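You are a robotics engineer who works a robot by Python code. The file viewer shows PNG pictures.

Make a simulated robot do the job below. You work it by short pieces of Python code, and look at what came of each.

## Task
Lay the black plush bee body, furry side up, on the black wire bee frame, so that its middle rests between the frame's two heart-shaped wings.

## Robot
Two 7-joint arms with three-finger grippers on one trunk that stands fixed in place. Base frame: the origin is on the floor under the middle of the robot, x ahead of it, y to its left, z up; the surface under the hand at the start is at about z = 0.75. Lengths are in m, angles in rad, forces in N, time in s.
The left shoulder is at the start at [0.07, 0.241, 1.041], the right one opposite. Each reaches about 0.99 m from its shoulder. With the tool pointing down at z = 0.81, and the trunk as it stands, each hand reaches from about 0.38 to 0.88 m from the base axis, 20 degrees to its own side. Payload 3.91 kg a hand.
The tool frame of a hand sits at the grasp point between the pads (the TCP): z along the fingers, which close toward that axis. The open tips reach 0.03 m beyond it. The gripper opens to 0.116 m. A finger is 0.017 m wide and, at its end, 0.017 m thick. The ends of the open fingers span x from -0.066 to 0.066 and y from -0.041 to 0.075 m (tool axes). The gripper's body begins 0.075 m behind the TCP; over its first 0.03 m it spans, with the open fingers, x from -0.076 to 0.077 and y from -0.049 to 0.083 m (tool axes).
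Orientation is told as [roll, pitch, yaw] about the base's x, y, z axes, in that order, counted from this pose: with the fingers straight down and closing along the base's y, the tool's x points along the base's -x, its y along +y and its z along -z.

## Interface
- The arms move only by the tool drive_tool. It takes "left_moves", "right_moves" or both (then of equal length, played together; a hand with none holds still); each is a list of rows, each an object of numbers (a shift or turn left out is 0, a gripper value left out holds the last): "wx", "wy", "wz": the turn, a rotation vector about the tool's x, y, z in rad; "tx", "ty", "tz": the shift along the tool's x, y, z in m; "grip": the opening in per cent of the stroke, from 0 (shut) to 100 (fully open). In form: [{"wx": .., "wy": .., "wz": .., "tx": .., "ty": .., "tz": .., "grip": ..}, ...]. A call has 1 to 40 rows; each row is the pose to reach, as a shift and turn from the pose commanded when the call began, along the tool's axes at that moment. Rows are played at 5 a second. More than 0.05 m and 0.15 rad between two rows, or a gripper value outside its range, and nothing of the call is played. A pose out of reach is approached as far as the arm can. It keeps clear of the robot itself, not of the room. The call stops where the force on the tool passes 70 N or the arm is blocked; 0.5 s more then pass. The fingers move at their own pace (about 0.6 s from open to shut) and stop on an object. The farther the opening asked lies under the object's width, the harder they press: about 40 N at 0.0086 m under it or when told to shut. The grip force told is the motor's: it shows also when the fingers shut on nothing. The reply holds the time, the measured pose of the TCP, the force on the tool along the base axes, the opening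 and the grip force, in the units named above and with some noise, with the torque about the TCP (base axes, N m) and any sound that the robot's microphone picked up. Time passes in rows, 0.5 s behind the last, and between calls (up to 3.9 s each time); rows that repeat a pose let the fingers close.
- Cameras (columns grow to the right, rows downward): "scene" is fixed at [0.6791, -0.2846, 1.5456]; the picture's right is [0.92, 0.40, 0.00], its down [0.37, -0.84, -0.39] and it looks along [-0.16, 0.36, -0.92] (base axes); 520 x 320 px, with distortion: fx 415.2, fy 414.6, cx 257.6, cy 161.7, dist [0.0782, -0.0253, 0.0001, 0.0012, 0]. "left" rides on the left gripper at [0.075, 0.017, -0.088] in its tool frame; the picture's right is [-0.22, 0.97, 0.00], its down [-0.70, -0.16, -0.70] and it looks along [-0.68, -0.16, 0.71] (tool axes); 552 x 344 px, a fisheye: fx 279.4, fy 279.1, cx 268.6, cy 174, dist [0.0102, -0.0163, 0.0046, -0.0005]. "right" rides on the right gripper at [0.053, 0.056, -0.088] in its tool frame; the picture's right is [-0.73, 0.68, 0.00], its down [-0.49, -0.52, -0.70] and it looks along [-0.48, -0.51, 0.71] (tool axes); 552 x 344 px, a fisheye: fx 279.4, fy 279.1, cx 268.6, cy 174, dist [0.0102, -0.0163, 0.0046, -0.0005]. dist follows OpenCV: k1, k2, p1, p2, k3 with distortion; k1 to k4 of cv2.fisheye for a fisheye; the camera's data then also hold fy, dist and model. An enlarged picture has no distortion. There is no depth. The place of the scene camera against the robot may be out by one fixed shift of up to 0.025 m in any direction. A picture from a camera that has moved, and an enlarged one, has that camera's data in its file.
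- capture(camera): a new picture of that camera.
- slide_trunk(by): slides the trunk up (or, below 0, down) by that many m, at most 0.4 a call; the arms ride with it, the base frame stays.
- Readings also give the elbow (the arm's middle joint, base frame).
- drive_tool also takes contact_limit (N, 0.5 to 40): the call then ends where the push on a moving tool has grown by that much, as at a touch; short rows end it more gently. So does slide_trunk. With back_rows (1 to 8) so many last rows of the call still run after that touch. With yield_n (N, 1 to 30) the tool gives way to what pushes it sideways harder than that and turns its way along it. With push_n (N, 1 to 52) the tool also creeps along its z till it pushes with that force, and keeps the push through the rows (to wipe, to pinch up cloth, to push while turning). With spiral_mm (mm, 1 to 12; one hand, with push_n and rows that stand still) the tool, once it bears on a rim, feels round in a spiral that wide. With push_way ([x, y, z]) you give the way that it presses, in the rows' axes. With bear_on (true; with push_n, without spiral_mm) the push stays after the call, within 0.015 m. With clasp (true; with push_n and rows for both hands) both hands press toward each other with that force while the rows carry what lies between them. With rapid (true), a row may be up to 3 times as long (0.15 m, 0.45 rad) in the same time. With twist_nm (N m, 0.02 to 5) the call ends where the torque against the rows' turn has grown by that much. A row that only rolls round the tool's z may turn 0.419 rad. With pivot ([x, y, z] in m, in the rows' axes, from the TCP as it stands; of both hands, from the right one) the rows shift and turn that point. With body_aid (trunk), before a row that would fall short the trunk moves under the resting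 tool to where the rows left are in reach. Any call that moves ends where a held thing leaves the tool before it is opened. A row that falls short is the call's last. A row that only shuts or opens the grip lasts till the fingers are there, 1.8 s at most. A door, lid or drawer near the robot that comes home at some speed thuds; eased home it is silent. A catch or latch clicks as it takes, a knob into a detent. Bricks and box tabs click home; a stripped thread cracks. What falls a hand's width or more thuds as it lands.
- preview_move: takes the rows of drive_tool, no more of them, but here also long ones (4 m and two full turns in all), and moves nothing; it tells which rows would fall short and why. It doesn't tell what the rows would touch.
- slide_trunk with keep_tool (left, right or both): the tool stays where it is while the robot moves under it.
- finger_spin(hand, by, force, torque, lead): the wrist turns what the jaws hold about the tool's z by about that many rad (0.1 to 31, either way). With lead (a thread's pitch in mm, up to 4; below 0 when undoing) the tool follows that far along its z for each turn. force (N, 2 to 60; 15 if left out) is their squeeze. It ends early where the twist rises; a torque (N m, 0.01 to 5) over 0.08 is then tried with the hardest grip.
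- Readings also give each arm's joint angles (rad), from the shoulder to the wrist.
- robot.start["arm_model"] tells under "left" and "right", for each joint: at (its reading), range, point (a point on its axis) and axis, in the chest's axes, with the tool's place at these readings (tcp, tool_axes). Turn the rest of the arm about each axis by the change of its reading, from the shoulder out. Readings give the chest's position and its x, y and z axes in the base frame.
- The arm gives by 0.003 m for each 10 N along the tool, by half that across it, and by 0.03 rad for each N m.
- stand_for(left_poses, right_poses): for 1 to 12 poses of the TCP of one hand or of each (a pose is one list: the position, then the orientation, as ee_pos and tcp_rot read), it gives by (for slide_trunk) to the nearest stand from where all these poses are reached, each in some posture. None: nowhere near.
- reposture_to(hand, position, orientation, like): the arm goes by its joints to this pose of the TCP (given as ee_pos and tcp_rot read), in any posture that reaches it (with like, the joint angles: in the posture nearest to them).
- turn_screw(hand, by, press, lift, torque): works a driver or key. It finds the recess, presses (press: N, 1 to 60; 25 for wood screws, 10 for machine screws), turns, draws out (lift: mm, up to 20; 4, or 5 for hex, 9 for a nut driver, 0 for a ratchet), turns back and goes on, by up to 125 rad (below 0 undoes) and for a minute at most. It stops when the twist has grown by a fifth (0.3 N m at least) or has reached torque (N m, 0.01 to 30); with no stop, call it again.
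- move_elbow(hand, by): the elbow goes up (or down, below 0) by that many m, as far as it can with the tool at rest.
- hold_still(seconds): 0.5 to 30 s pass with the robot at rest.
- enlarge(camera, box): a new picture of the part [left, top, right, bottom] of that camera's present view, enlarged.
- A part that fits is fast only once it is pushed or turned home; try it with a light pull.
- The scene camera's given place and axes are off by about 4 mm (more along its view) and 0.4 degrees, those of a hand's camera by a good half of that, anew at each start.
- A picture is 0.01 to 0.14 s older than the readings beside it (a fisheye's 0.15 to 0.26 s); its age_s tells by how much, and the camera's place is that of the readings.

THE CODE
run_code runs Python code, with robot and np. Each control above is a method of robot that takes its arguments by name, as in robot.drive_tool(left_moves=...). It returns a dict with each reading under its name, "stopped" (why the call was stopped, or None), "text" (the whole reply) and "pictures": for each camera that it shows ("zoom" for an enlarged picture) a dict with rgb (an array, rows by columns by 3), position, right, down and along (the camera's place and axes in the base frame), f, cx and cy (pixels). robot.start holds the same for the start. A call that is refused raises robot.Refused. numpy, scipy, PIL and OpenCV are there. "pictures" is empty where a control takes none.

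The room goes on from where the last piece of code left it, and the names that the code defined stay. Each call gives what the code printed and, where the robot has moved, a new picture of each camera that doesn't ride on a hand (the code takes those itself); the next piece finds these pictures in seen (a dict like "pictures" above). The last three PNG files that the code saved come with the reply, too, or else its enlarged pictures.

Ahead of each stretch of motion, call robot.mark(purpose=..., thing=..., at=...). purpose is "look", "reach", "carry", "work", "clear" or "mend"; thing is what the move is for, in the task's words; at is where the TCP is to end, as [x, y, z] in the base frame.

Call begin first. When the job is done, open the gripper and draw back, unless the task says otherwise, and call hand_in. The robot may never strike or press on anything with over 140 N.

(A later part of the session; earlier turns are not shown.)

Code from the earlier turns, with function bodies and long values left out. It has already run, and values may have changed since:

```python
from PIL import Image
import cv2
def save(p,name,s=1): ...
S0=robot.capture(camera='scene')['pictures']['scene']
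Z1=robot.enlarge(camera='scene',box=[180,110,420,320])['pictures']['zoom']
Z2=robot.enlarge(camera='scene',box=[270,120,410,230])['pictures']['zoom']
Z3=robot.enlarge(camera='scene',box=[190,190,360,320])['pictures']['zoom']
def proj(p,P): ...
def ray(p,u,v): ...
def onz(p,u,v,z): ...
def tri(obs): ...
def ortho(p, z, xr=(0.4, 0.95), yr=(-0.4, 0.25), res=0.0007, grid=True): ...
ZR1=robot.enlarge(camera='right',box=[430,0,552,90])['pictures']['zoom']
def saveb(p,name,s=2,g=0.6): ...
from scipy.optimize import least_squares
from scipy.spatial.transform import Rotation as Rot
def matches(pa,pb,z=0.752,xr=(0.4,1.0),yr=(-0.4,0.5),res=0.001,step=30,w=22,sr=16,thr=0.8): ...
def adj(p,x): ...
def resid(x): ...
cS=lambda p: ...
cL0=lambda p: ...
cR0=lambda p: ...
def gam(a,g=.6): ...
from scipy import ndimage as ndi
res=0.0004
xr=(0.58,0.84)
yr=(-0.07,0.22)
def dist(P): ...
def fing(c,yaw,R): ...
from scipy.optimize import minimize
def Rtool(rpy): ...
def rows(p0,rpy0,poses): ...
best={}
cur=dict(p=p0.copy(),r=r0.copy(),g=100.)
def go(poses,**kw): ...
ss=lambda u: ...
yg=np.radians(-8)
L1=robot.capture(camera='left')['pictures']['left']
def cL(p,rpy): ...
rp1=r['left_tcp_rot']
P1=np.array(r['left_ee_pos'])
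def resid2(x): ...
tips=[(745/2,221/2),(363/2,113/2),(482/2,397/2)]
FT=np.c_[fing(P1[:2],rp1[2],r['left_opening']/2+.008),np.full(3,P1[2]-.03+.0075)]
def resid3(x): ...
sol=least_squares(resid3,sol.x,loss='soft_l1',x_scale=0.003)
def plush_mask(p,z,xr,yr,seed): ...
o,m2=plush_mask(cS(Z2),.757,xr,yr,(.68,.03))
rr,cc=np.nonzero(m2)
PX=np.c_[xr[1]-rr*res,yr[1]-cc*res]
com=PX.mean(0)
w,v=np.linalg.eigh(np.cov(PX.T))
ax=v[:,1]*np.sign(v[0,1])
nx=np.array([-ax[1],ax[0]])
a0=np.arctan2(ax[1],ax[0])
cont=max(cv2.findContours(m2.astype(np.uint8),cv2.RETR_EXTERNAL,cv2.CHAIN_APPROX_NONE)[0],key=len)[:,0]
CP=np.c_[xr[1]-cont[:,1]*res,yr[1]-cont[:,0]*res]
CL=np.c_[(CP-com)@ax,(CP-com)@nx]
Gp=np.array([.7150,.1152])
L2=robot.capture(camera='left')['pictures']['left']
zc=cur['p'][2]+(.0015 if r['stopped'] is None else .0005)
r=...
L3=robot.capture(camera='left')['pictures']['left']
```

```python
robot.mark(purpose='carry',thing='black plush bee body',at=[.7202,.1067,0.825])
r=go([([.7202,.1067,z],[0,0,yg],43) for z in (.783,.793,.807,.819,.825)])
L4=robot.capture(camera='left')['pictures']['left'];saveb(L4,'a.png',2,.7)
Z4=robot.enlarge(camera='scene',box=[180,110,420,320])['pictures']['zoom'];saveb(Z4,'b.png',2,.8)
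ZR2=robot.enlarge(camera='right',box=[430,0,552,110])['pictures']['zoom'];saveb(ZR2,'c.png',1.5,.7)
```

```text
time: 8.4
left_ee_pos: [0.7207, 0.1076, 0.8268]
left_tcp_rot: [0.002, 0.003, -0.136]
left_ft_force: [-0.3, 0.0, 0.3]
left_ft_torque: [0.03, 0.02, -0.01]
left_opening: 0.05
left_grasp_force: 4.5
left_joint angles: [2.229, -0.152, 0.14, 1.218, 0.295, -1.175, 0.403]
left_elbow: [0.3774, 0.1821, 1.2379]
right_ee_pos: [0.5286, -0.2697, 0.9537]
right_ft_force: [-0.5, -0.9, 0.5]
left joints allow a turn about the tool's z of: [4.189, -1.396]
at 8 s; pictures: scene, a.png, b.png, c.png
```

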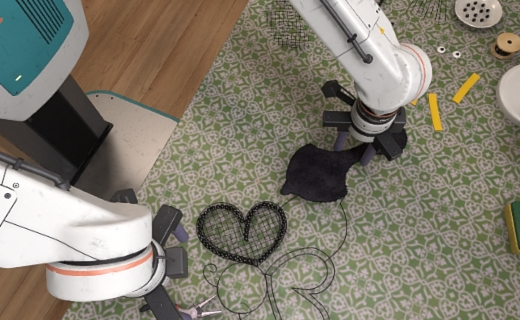

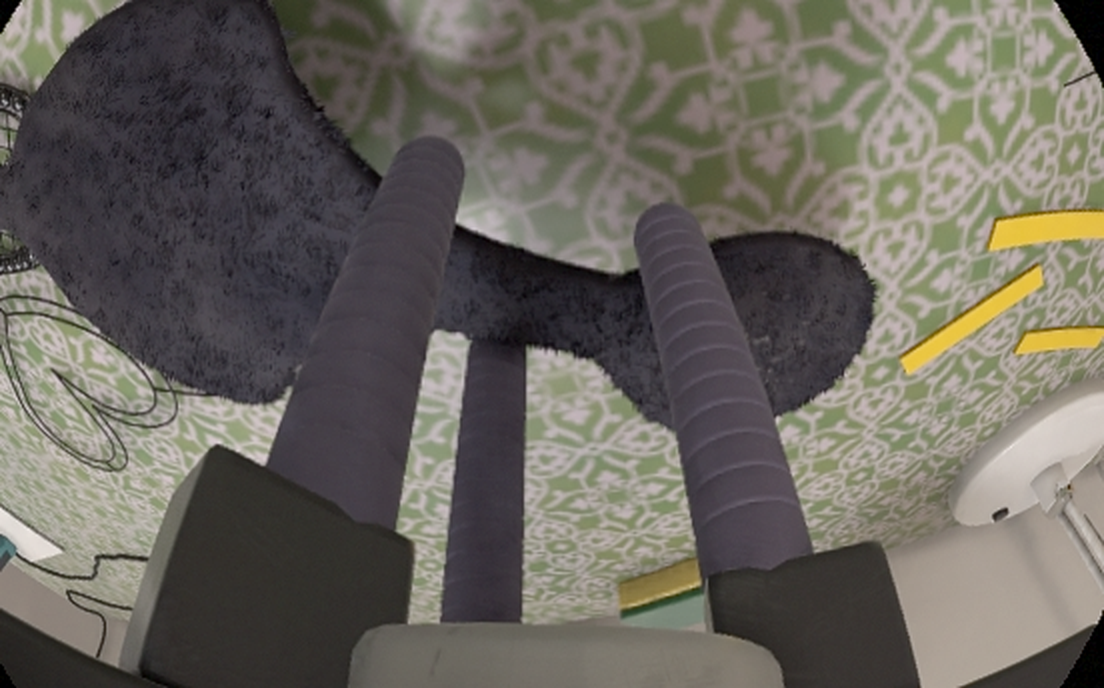

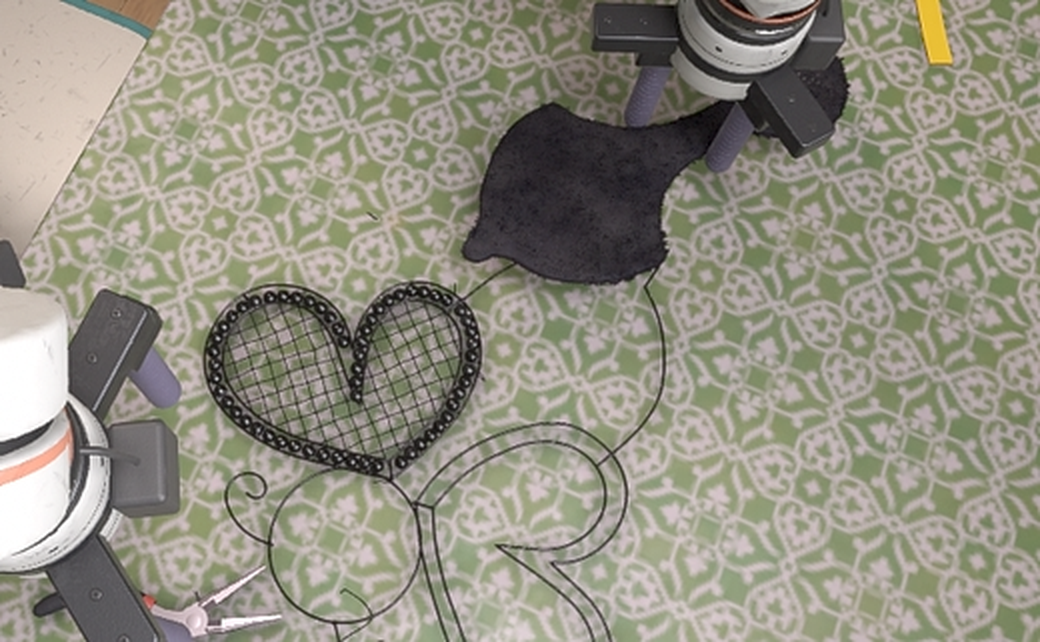

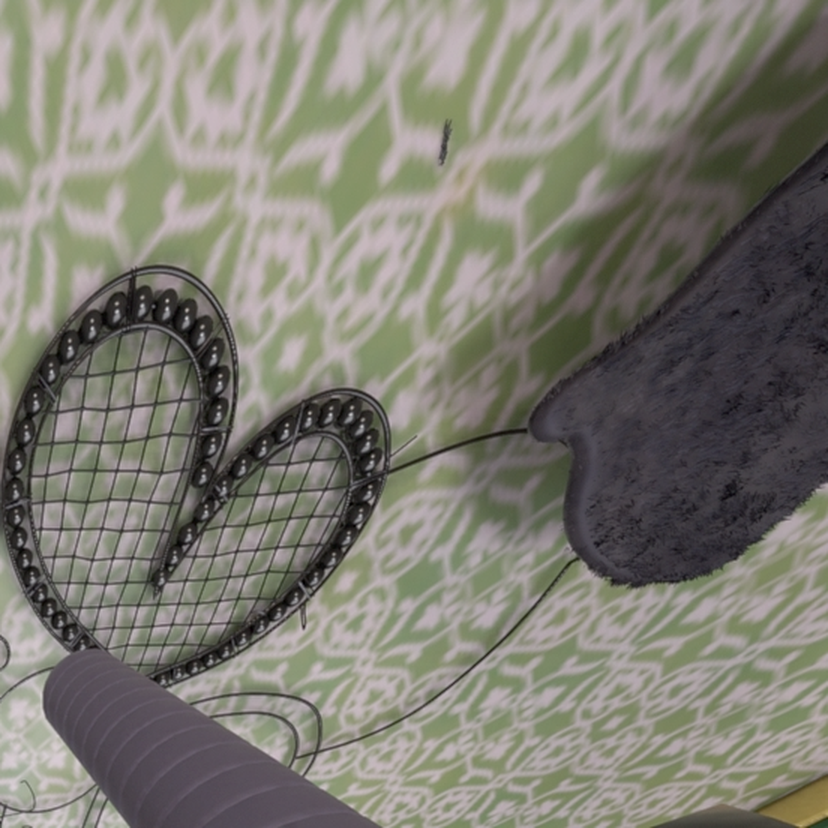

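```python
P4=np.array(r['left_ee_pos']);rp4=np.array(r['left_tcp_rot'])
def pose_mat(x): return Rot.from_euler('xyz',x[3:6]).as_matrix(),np.array(x[:3])
RS=.0005;SG,TG=np.meshgrid(np.arange(-.14,.16,RS),np.arange(-.075,.075,RS))
def unwarp(p,x):
    Rm,t=pose_mat(x);P=np.c_[SG.ravel(),TG.ravel(),np.zeros(SG.size)]@Rm.T+t
    uv=proj(p,P).astype(np.float32)
    return cv2.remap(np.ascontiguousarray(p['rgb']).astype(np.uint8),uv[:,0].reshape(SG.shape),uv[:,1].reshape(SG.shape),cv2.INTER_CUBIC)
CLpx=np.c_[(CL[:,0]+.14)/RS,(CL[:,1]+.075)/RS].astype(np.int32)
MK=np.zeros(SG.shape,np.uint8);cv2.fillPoly(MK,[CLpx],1);MKd=ndi.distance_transform_edt(MK)
def hp(a):
    g=cv2.cvtColor(a,cv2.COLOR_RGB2GRAY).astype(np.float32);return cv2.GaussianBlur(g,(0,0),1)-cv2.GaussianBlur(g,(0,0),6)
def track(pa,xa,pb,xb,w=14,sr=14,thr=.55):
    A=hp(unwarp(pa,xa));B=hp(unwarp(pb,xb));out=[]
    for i0 in range(w+sr,A.shape[0]-w-sr,8):
        for j0 in range(w+sr,A.shape[1]-w-sr,8):
            if MKd[i0,j0]<22: continue
            M=cv2.matchTemplate(B[i0-w-sr:i0+w+sr+1,j0-w-sr:j0+w+sr+1],A[i0-w:i0+w+1,j0-w:j0+w+1],cv2.TM_CCOEFF_NORMED);_,mx,_,(j,i)=cv2.minMaxLoc(M)
            if mx<thr or i in(0,2*sr) or j in(0,2*sr): continue
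            di=.5*(M[i-1,j]-M[i+1,j])/(M[i-1,j]-2*M[i,j]+M[i+1,j]);dj=.5*(M[i,j-1]-M[i,j+1])/(M[i,j-1]-2*M[i,j]+M[i,j+1])
            q=np.array([SG[i0,j0],TG[i0,j0],0]);qb=q+[(j+dj-sr)*RS,(i+di-sr)*RS,0];Rm,t=pose_mat(xb)
            out.append((q,proj(pb,Rm@qb+t)[0]))
    return np.array([a for a,b in out]),np.array([b for a,b in out])
def fitpose(pairs,xa,xb):
    for it in range(2):
        ms=[(pb,)+track(pa,xa,pb,xb) for pa,pb in pairs];ms=[m for m in ms if len(m[1])]
        def f(x):
            Rm,t=pose_mat(x);return np.concatenate([(proj(pb,Q@Rm.T+t)-U).ravel() for pb,Q,U in ms])
        s=least_squares(f,xb,loss='soft_l1',f_scale=.5,x_scale=[.001]*3+[.01]*3)
        s=least_squares(f,s.x,loss='cauchy',f_scale=.5,x_scale=[.001]*3+[.01]*3);xb=s.x
    print([len(m[1]) for m in ms],np.median(abs(s.fun)).round(2),np.round(xb[:3],4),np.round(np.degrees(xb[3:]),2))
    return xb
l2=cL(L2,rp1);l3=cL(L3,rp1);l4=cL(L4,rp4);l1=cL(L1,rp1)
# rest plane from L1/L2/Z2
x0=np.array([*com,.7605,0,0,a0])
pts=[]
for pb in (cS(Z2),l1):
    Q,U=track(l2,x0,pb,x0,thr=.5);Rm,t=pose_mat(x0);UA=proj(l2,Q@Rm.T+t)
    T=[tri([(l2,*ua),(pb,*ub)]) for ua,ub in zip(UA,U)];X=np.array([a for a,b in T if b[0]<.0005])
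    A=np.c_[np.ones(len(X)),(X[:,:2]-com)@ax,(X[:,:2]-com)@nx]
    s=least_squares(lambda c:(A@c-X[:,2])/.0005,[.76,0,0],loss='cauchy');print(len(X),s.x);pts.append(s.x)
c=pts[1];x0=np.array([*com,c[0],c[2],-c[1],a0])
x3=fitpose([(l2,l3)],x0,x0)
x4=fitpose([(l2,l4)],x0,x0+[.001,.001,.046,0,0,0])
x4b=fitpose([(l2,l4),(cS(Z1),cS(Z4)),(cR0(ZR1),cR0(ZR2))],x0,x4)
ims=[]
for p,x in((l2,x0),(l3,x3),(l4,x4b),(cS(Z4),x4b)):
    a=gam(unwarp(p,x));cv2.polylines(a,[CLpx],True,(255,0,0),1);ims.append(a)
Image.fromarray(np.vstack([np.hstack(ims[:2]),np.hstack(ims[2:])])).save('a.png')
```

```text
369 [ 0.76287676 -0.01802078 -0.0416276 ]
467 [ 0.75940763 -0.02959301 -0.02901646]
[335] 0.28 [0.7068 0.0646 0.7586] [ 0.56  2.26 52.02]
[295] 0.24 [0.7078 0.0596 0.7993] [ 2.65  4.06 50.26]
[306, 387, 220] 0.81 [0.7046 0.0663 0.8063] [-1.1   1.41 52.79]
at 8 s; pictures: a.png
```

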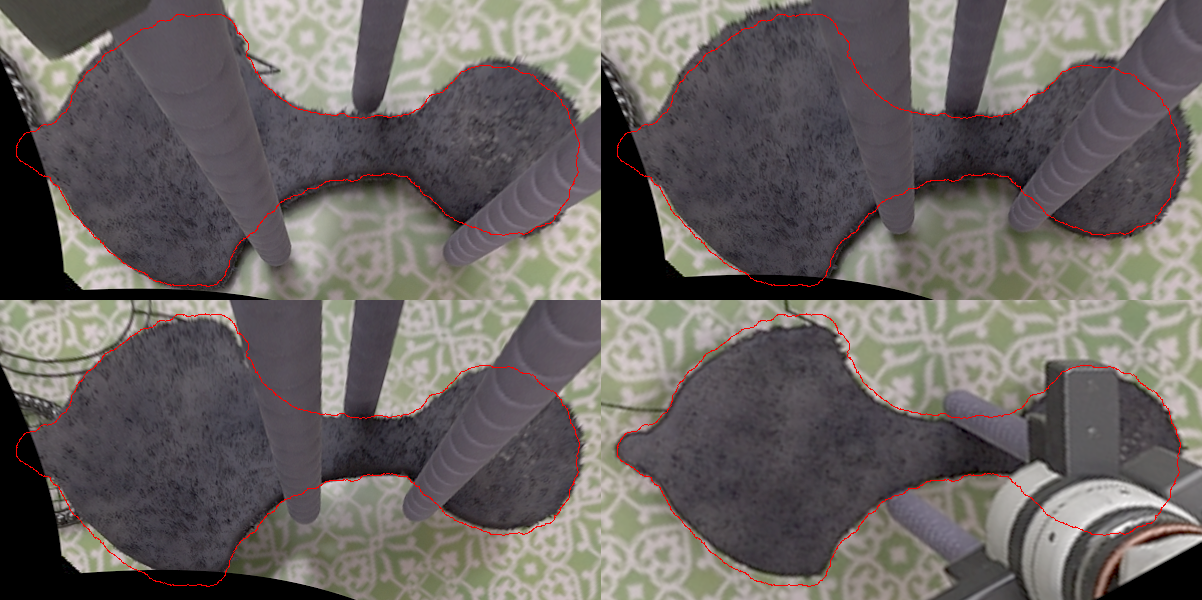

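```python
def pose_mat(x):
    Rm=Rot.from_euler('xyz',x[3:6]).as_matrix()
    if len(x)>6: Rm=Rm@np.array([[1+x[6],x[8],0],[x[8],1+x[7],0],[0,0,1]])
    return Rm,np.array(x[:3])
def fitpose(pairs,xa,xb):
    xb=np.r_[xb,0,0,0][:9]
    for it in range(3):
        ms=[(pb,)+track(pa,xa,pb,xb) for pa,pb in pairs];ms=[m for m in ms if len(m[1])]
        def f(x):
            Rm,t=pose_mat(x);return np.concatenate([(proj(pb,Q@Rm.T+t)-U).ravel() for pb,Q,U in ms]+[np.full(20,x[6]/.01)])
        s=least_squares(f,xb,loss='soft_l1',f_scale=.5,x_scale=[.001]*3+[.01]*6)
        s=least_squares(f,s.x,loss='cauchy',f_scale=.5,x_scale=[.001]*3+[.01]*6);xb=s.x
    print([len(m[1]) for m in ms],np.median(abs(s.fun)).round(2),np.round(xb[:3],4),np.round(np.degrees(xb[3:6]),2),np.round(xb[6:],3))
    return xb
print(np.round(x0[:3],4),np.degrees(x0[3:]))
x4=fitpose([(l2,l4)],x0,x4b)
x4b=fitpose([(l2,l4),(cS(Z1),cS(Z4)),(cR0(ZR1),cR0(ZR2))],x0,x4)
ims=[]
for p,x in((l4,x4b),(cS(Z4),x4b)):
    a=gam(unwarp(p,x));cv2.polylines(a,[CLpx],True,(255,0,0),1);ims.append(a)
Image.fromarray(np.hstack(ims)).save('a.png')
print(robot.capture(camera='left')['text'])
# frame landmarks with the final calibration
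z3=cS(Z3);ring=np.array([onz(z3,u/2,v/2,.752)[:2] for u,v in((237,484),(262,406),(320,366),(420,380),(474,435),(481,480),(455,560),(400,604),(345,610),(280,582))])
s=least_squares(lambda x:np.linalg.norm(ring-x[:2],axis=1)-x[2],[.62,-.22,.045]);Hf=s.x[:2];print('ring',s.x,abs(s.fun).max())
Tf=onz(cS(Z2),567/2,414/2,.752)[:2];W1=onz(z3,545/2,88/2,.752)[:2];W2=onz(z3,789/2,336/2,.752)[:2]
af=(Hf-Tf)/np.linalg.norm(Hf-Tf);nf=np.array([-af[1],af[0]]);print(Tf,np.degrees(np.arctan2(af[1],af[0])),[((W-Hf)@af,(W-Hf)@nf) for W in(W1,W2)])
```

```text
[0.7056 0.0658 0.7594] [-1.66252052  1.69555457 51.21806235]
[324] 0.08 [0.7051 0.0663 0.8062] [-0.45  1.85 52.53] [-0.    -0.08  -0.001]
[324, 504, 235] 0.17 [0.7047 0.0665 0.8066] [-0.64  1.62 52.65] [-0.002 -0.087 -0.001]
taken
ring [ 0.62622335 -0.21731543  0.04499878] 0.0015402135214551693
[0.74128353 0.03705633] -114.33870492910921 [(np.float64(-0.15415308608738193), np.float64(-0.06485395772632475)), (np.float64(-0.15697001479209574), np.float64(0.06822165234575875))]
at 8 s; pictures: a.png
```

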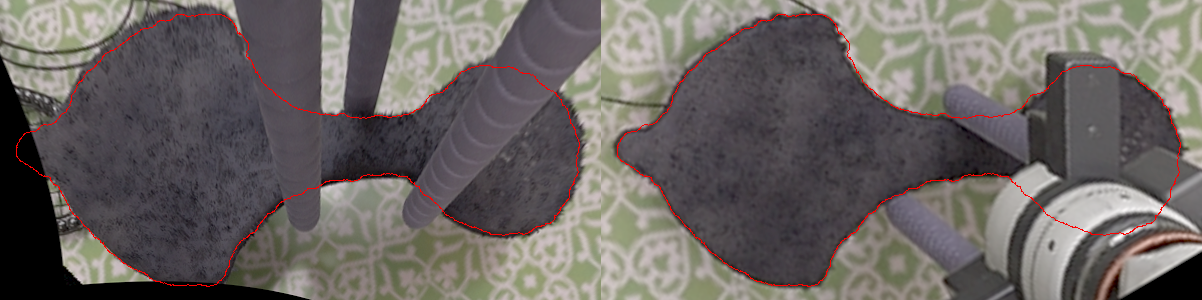

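```python
R2=lambda a:np.array([[np.cos(a),-np.sin(a)],[np.sin(a),np.cos(a)]])
dyaw=np.arctan2(af[1],af[0])-np.radians(52.6)
comT=Hf-af*(.109+.008)
off=(x4[:2]+x4b[:2])/2-P4[:2]
Pl=comT-R2(dyaw)@off;yp=yg+dyaw
print(comT,Pl,np.degrees(yp))
vel=np.r_[.25,.5,.75,np.ones(18),.75,.5,.25];U=np.cumsum(vel)/vel.sum();print(abs(dyaw)/vel.sum())
pa=cur['p'].copy()
poses=[(np.r_[pa[:2]+(Pl-pa[:2])*u,.825-.02*ss(np.clip((u-.7)/.3,0,1))],[0,0,yg+dyaw*u],43) for u in U]
pv=robot.preview_move(left_moves=rows(cur['p'],cur['r'],poses));print(pv['text'])
if 'every row' in pv['text']:
    robot.mark(purpose='carry',thing='black plush bee body',at=[float(Pl[0]),float(Pl[1]),0.788])
    r=go(poses);print(r['stopped'])
    L5=robot.capture(camera='left')['pictures']['left'];saveb(L5,'a.png',2,.7)
    Z5=robot.enlarge(camera='scene',box=[180,110,420,320])['pictures']['zoom'];saveb(Z5,'b.png',2,.8)
    R5=robot.capture(camera='right')['pictures']['right'];saveb(R5,'c.png',2,.7)
```

```text
[ 0.67444255 -0.1107138 ] [ 0.66833554 -0.15443998] -174.93870492910924
0.13874428809658299
every row is in reach
time: 13.4
left_ee_pos: [0.668, -0.1543, 0.8066]
left_tcp_rot: [0.0, 0.0, -3.052]
left_ft_force: [0.6, -0.2, -0.3]
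left_ft_torque: [-0.04, 0.02, -0.01]
left_opening: 0.0493
left_grasp_force: 1.1
left_joint angles: [1.934, -0.271, 0.819, 0.901, -0.305, -1.442, -1.768]
left_elbow: [0.4039, 0.1182, 1.1451]
right_ee_pos: [0.5286, -0.2701, 0.9536]
right_ft_force: [-0.1, 0.1, 0.2]
left joints allow a turn about the tool's z of: [1.396, -1.222]
None
at 13 s; pictures: scene, a.png, b.png, c.png
```

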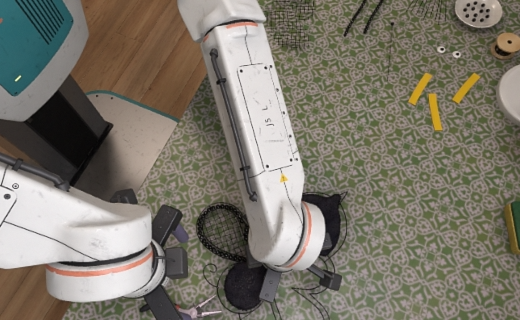

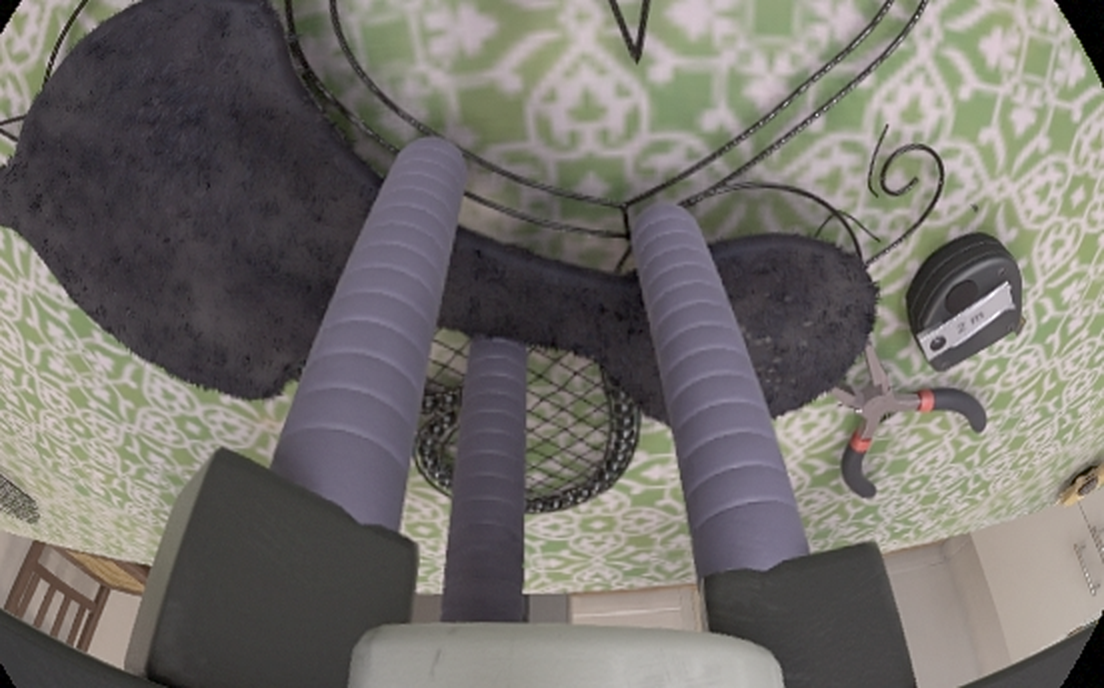

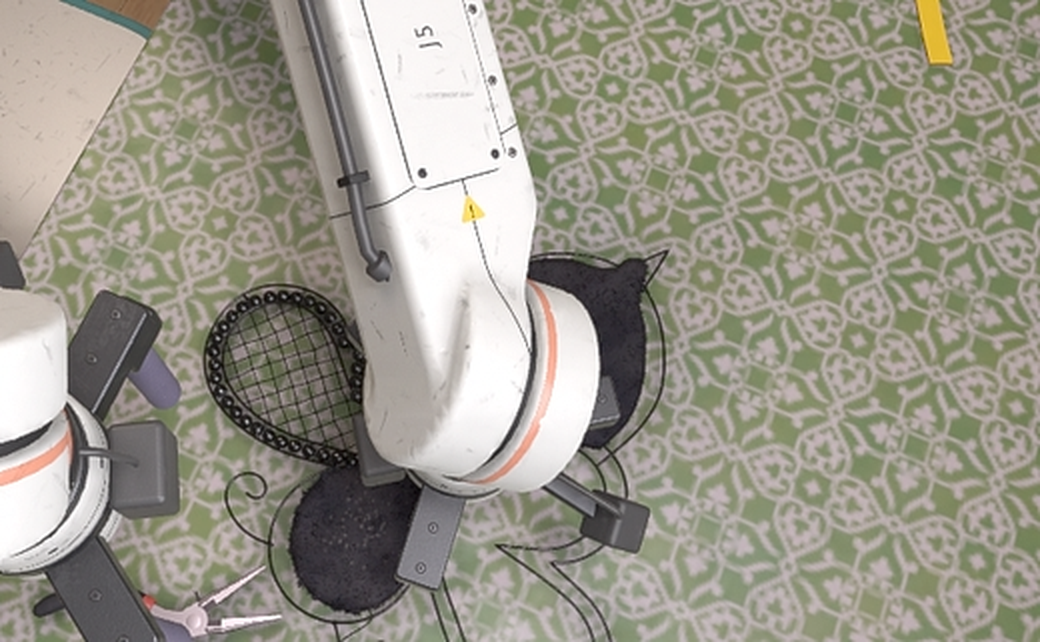

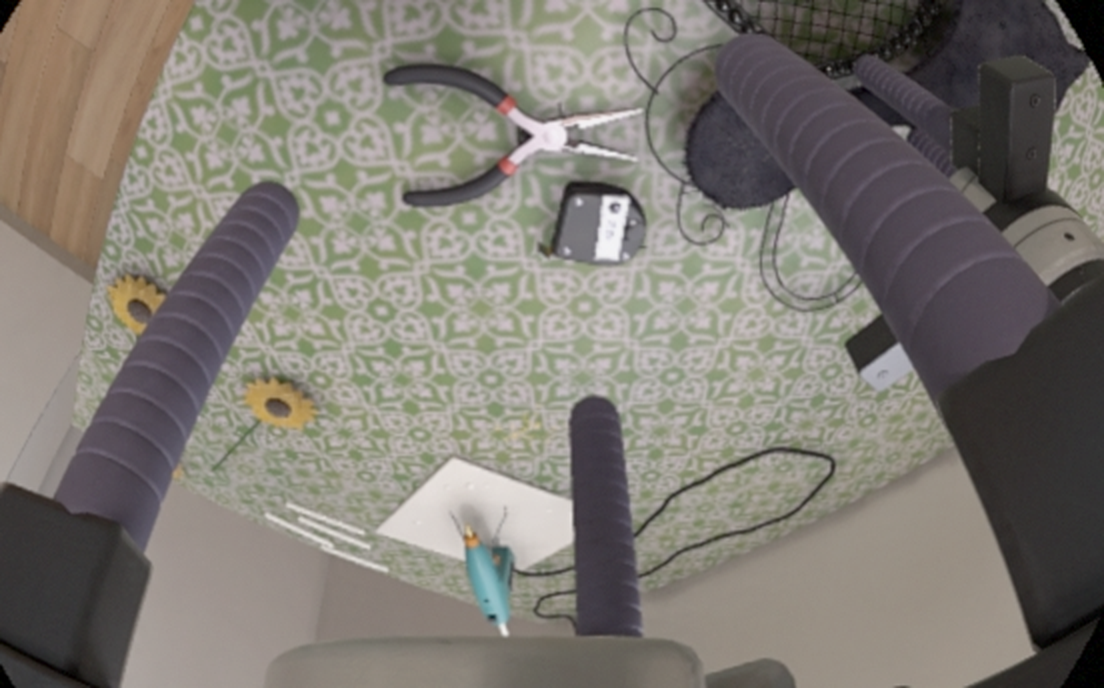

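```python
robot.mark(purpose='carry',thing='black plush bee body',at=[float(Pl[0]),float(Pl[1]),0.785])
r=go([([*Pl,z],[0,0,yp],43) for z in (.800,.795,.791,.788,.786,.7845,.7835)],contact_limit=2.5);print(r['stopped'])
P6=np.array(r['left_ee_pos']);rp6=np.array(r['left_tcp_rot'])
L6=robot.capture(camera='left')['pictures']['left'];saveb(L6,'a.png',2,.7)
Z6=robot.enlarge(camera='scene',box=[180,160,380,320])['pictures']['zoom'];saveb(Z6,'b.png',2,.8)
ZR6=robot.enlarge(camera='right',box=[390,0,552,100])['pictures']['zoom'];saveb(ZR6,'c.png',2,.6)
l6=cL(L6,rp6)
x6=fitpose([(l2,l6)],x0,np.r_[comT,P6[2]-.0205,x4[3],x4[4],x4[5]+dyaw,0,-.1,0])
```

```text
time: 14.8
left_ee_pos: [0.6679, -0.155, 0.7921]
left_tcp_rot: [0.0, -0.002, -3.052]
left_ft_force: [-0.3, 0.1, 0.3]
left_ft_torque: [0.01, 0.04, -0.03]
left_opening: 0.0493
left_grasp_force: 1.0
left_joint angles: [1.915, -0.278, 0.808, 0.895, -0.316, -1.424, -1.775]
left_elbow: [0.4071, 0.1178, 1.1381]
right_ee_pos: [0.5286, -0.27, 0.9536]
right_ft_force: [-0.2, 0.0, 0.1]
left joints allow a turn about the tool's z of: [1.396, -1.222]
stopped in row 5 (left hand): the force on the tool changed by as much as was asked; the commanded pose now lies on the row's line, as far along as the tool got
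stopped in row 5 (left hand): the force on the tool changed by as much as was asked; the commanded pose now lies on the row's line, as far along as the tool got
[246] 0.2 [ 0.6755 -0.1129  0.7706] [ 6.0000e-02  3.6000e-01 -1.1444e+02] [-0.    -0.103 -0.001]
at 15 s; pictures: scene, a.png, b.png, c.png
```

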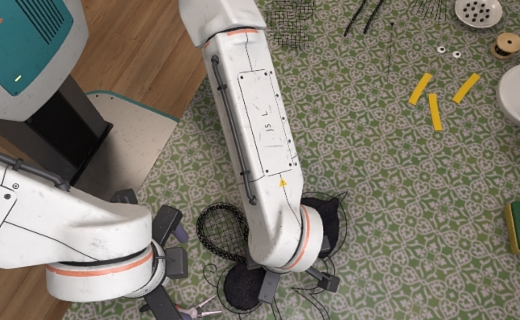

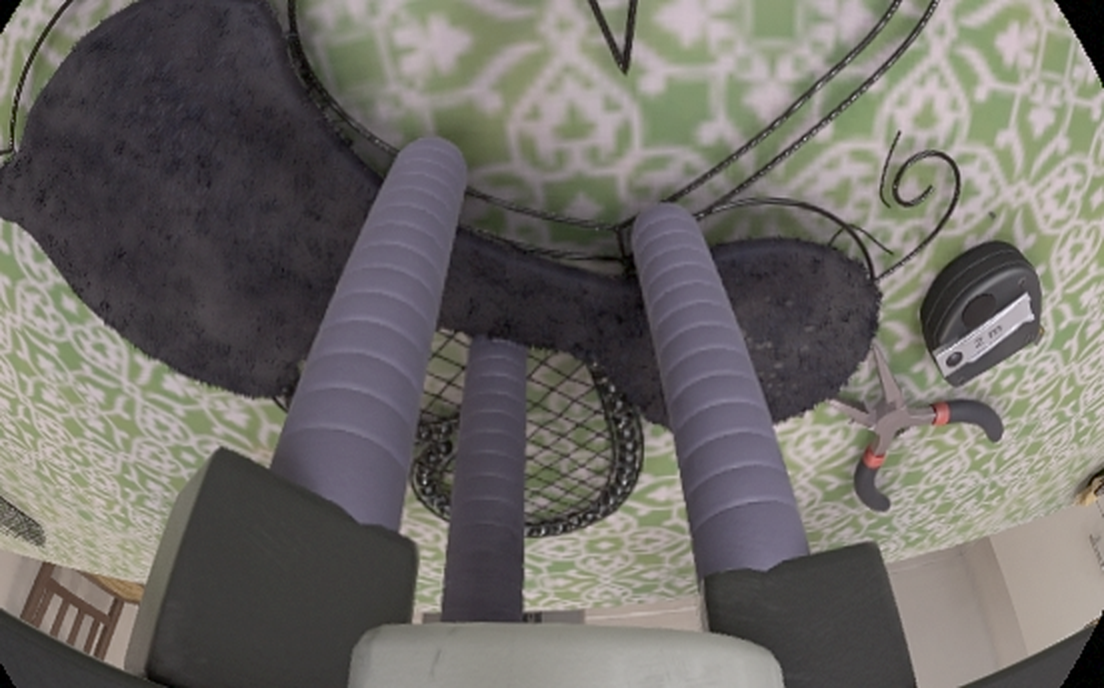

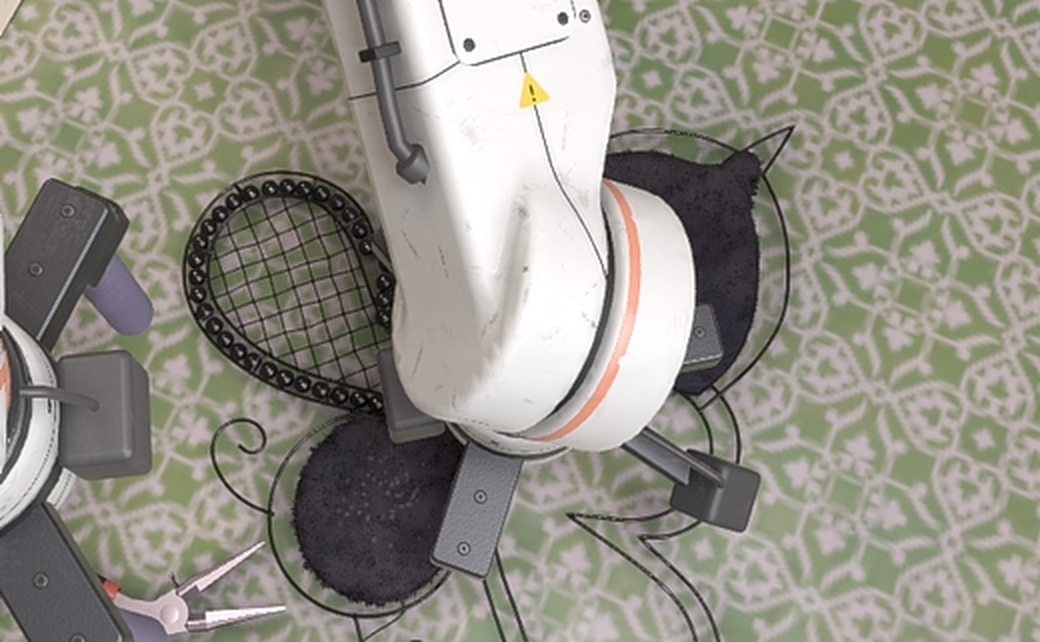

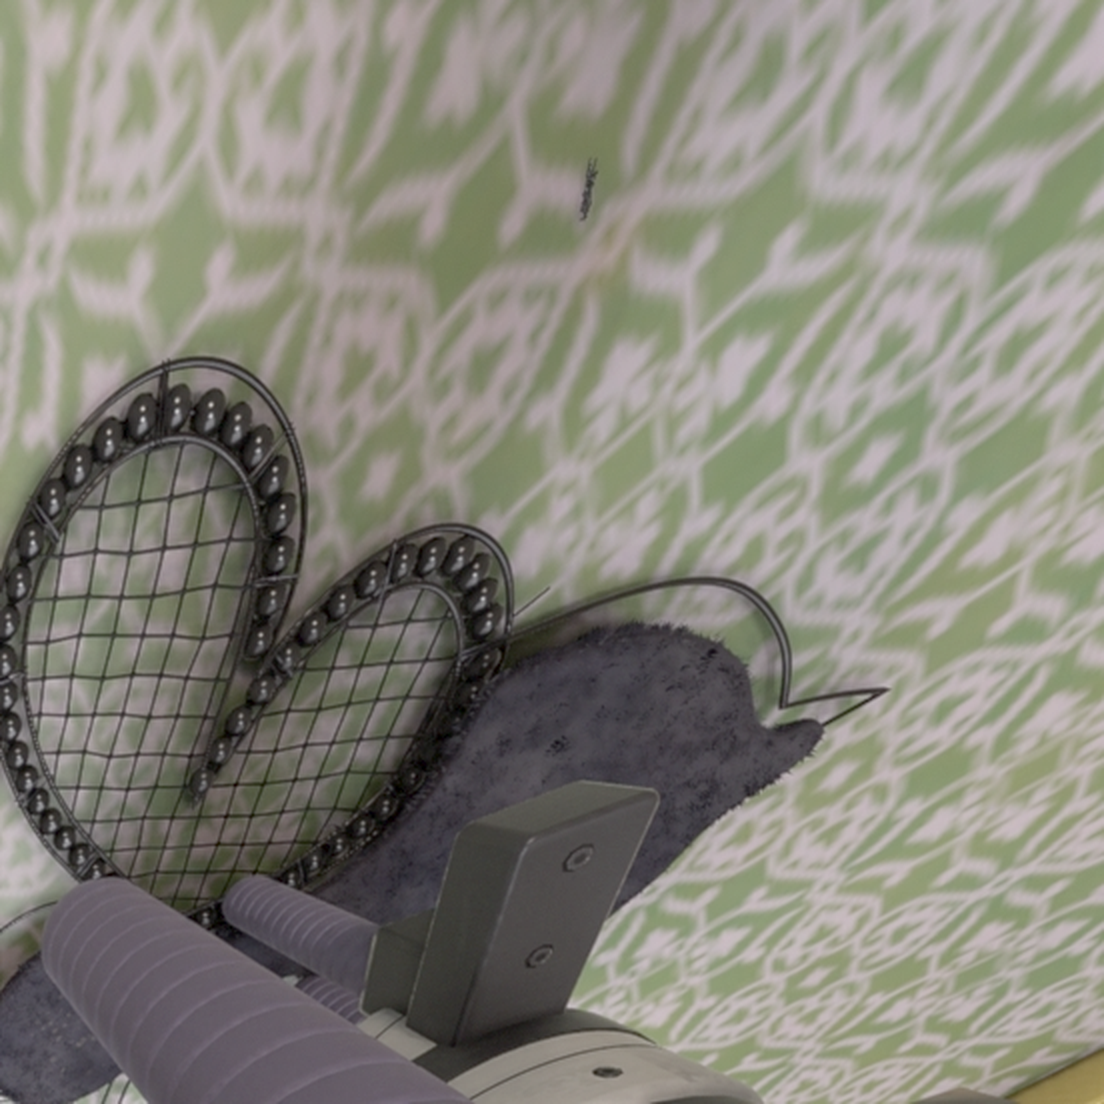

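```python
pa=cur['p'].copy();ra=cur['r'].copy();n3=np.r_[nf,0];up=np.array([0,0,1.])
end=np.array([.675,.06,.93])
poses=[(pa,ra,52),(pa+n3*.003+up*.001,ra,64),(pa+n3*.007+up*.002,ra,74),(pa+n3*.009+up*.005,ra,80),(pa+n3*.010+up*.014,ra,80),(pa+n3*.010+up*.032,ra,80)]
b0=poses[-1][0];b1=b0+up*.09
for u in (.14,.30,.46,.61,.74,.85,.93,.98,1.):
    poses.append(((1-u)**2*b0+2*u*(1-u)*b1+u*u*end,ra,min(100,80+60*u)))
print(np.round(np.linalg.norm(np.diff([p[0] for p in poses],axis=0),axis=1),3))
pv=robot.preview_move(left_moves=rows(cur['p'],cur['r'],poses));print(pv['text'])
if 'every row' in pv['text']:
    robot.mark(purpose='clear',thing='black plush bee body',at=end.tolist())
    r=go(poses);print(r['stopped'])
    Z7=robot.enlarge(camera='scene',box=[180,110,420,320])['pictures']['zoom'];saveb(Z7,'a.png',2,.8)
    ZR7=robot.enlarge(camera='right',box=[390,0,552,100])['pictures']['zoom'];saveb(ZR7,'b.png',2,.6)
    Image.fromarray(gam(ortho(cS(Z7),0.757,(0.47,0.85),(-0.30,0.10),0.0004),.8)).save('c.png')
```

```text
[0.003 0.004 0.004 0.009 0.018 0.024 0.028 0.033 0.038 0.04  0.039 0.031
 0.021 0.009]
every row is in reach
time: 18.5
left_ee_pos: [0.6768, 0.0601, 0.9304]
left_tcp_rot: [0.0, -0.002, -3.054]
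left_ft_force: [-0.8, -0.3, -0.2]
left_ft_torque: [0.01, 0.02, 0.0]
left_opening: 0.1137
left_grasp_force: 0.1
left_joint angles: [2.239, 0.211, 0.806, 1.326, -0.316, -1.513, -1.89]
left_elbow: [0.3716, 0.2924, 1.2514]
right_ee_pos: [0.5285, -0.2695, 0.9539]
right_ft_force: [0.0, -0.1, 0.0]
left joints allow a turn about the tool's z of: [2.094, -3.142]
None
at 18 s; pictures: scene, a.png, b.png, c.png
```

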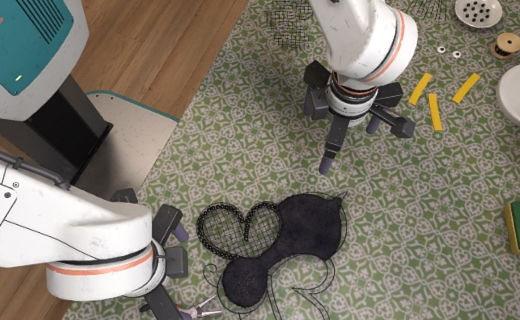

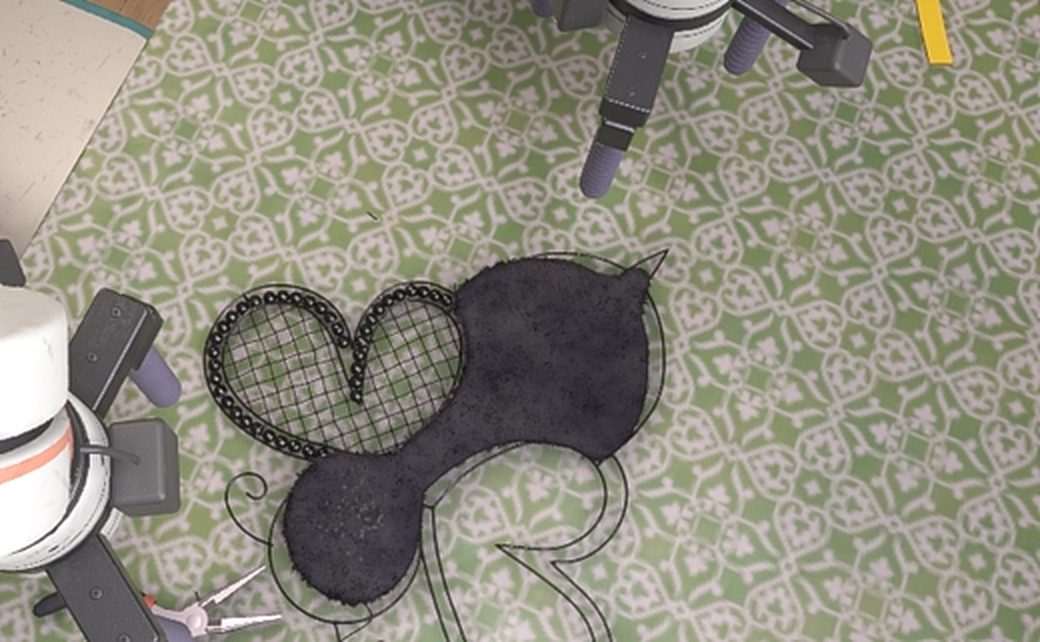

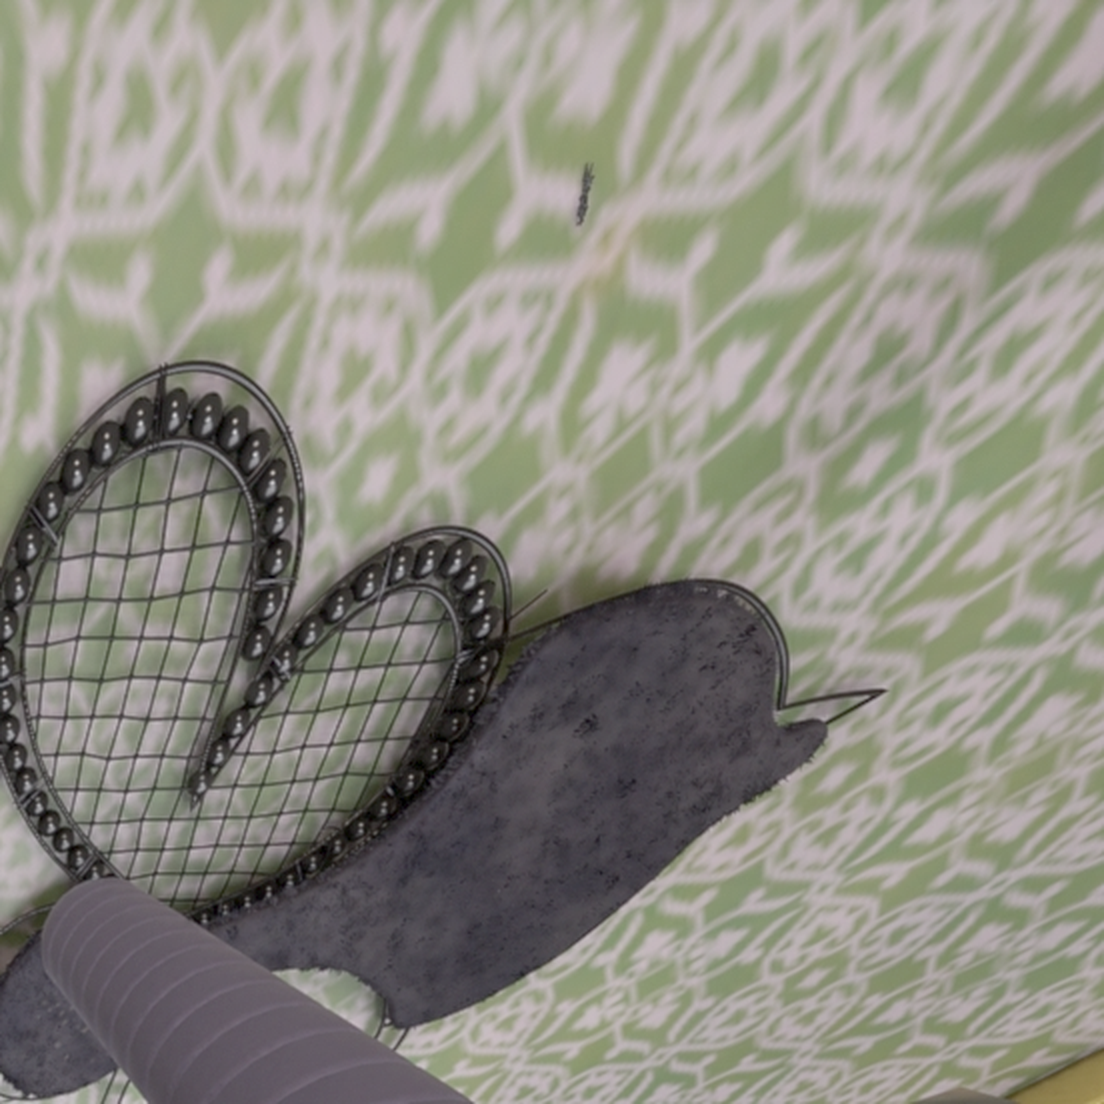

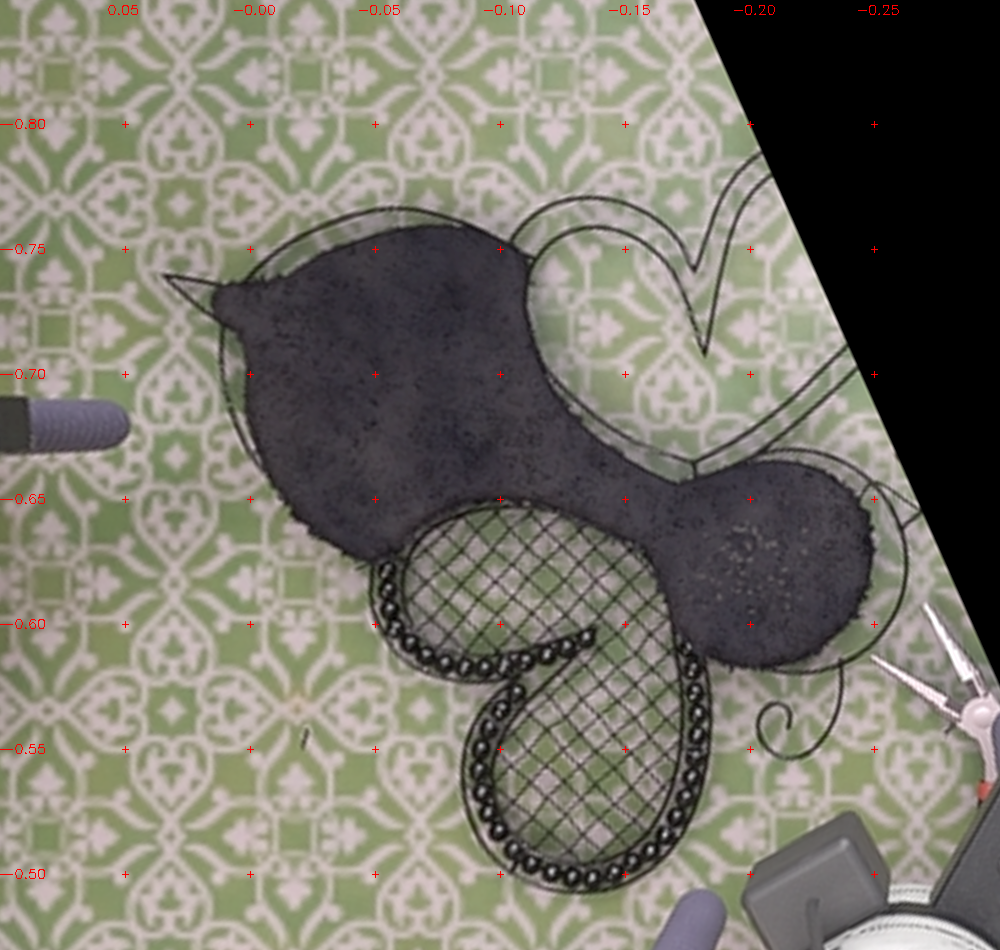

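```python
Z8=robot.enlarge(camera='scene',box=[200,180,360,315])['pictures']['zoom']
x7=fitpose([(cS(Z2),cS(Z8)),(cS(Z2),cR0(ZR7))],x0,np.r_[comT,.768,0,0,x6[5],0,0,0])
print('offset along/across',(x7[:2]-Hf)@af,(x7[:2]-Hf)@nf)
S8=robot.capture(camera='scene')['pictures']['scene']
Image.fromarray(np.vstack([S0['rgb'],S8['rgb']]).astype(np.uint8)).resize((1040,1280),Image.LANCZOS).save('a.png')
```

```text
[637, 411] 0.28 [ 0.6744 -0.1077  0.775 ] [  -6.45   -0.65 -116.71] [-0.011 -0.004  0.001]
offset along/across -0.11978578316804336 -0.00126925403618077
at 18 s; pictures: a.png
```

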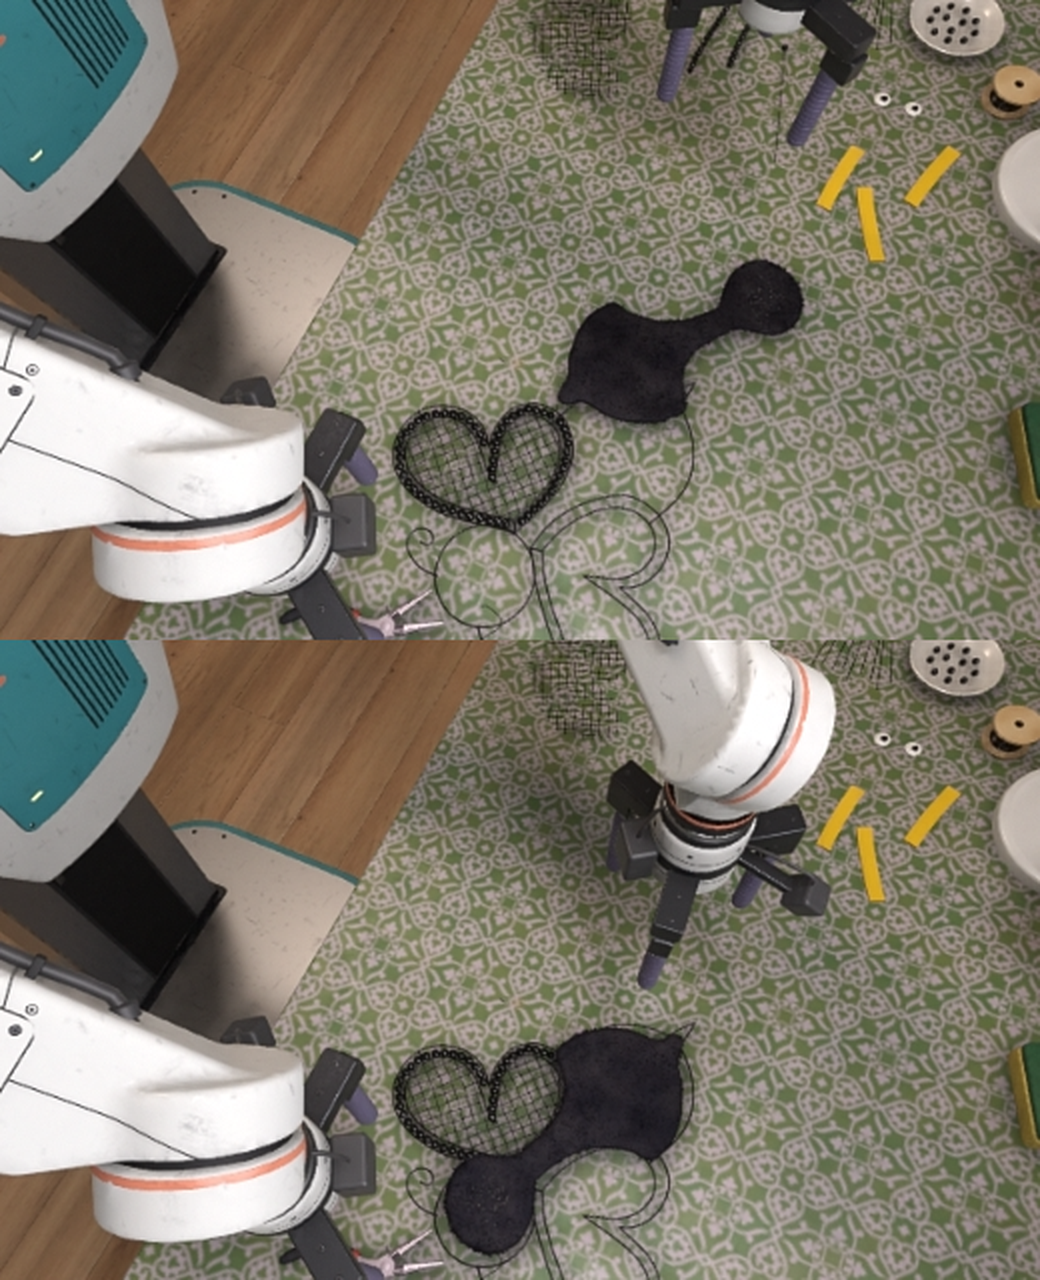

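Request:
hand_in()

```text
Handed in.
```

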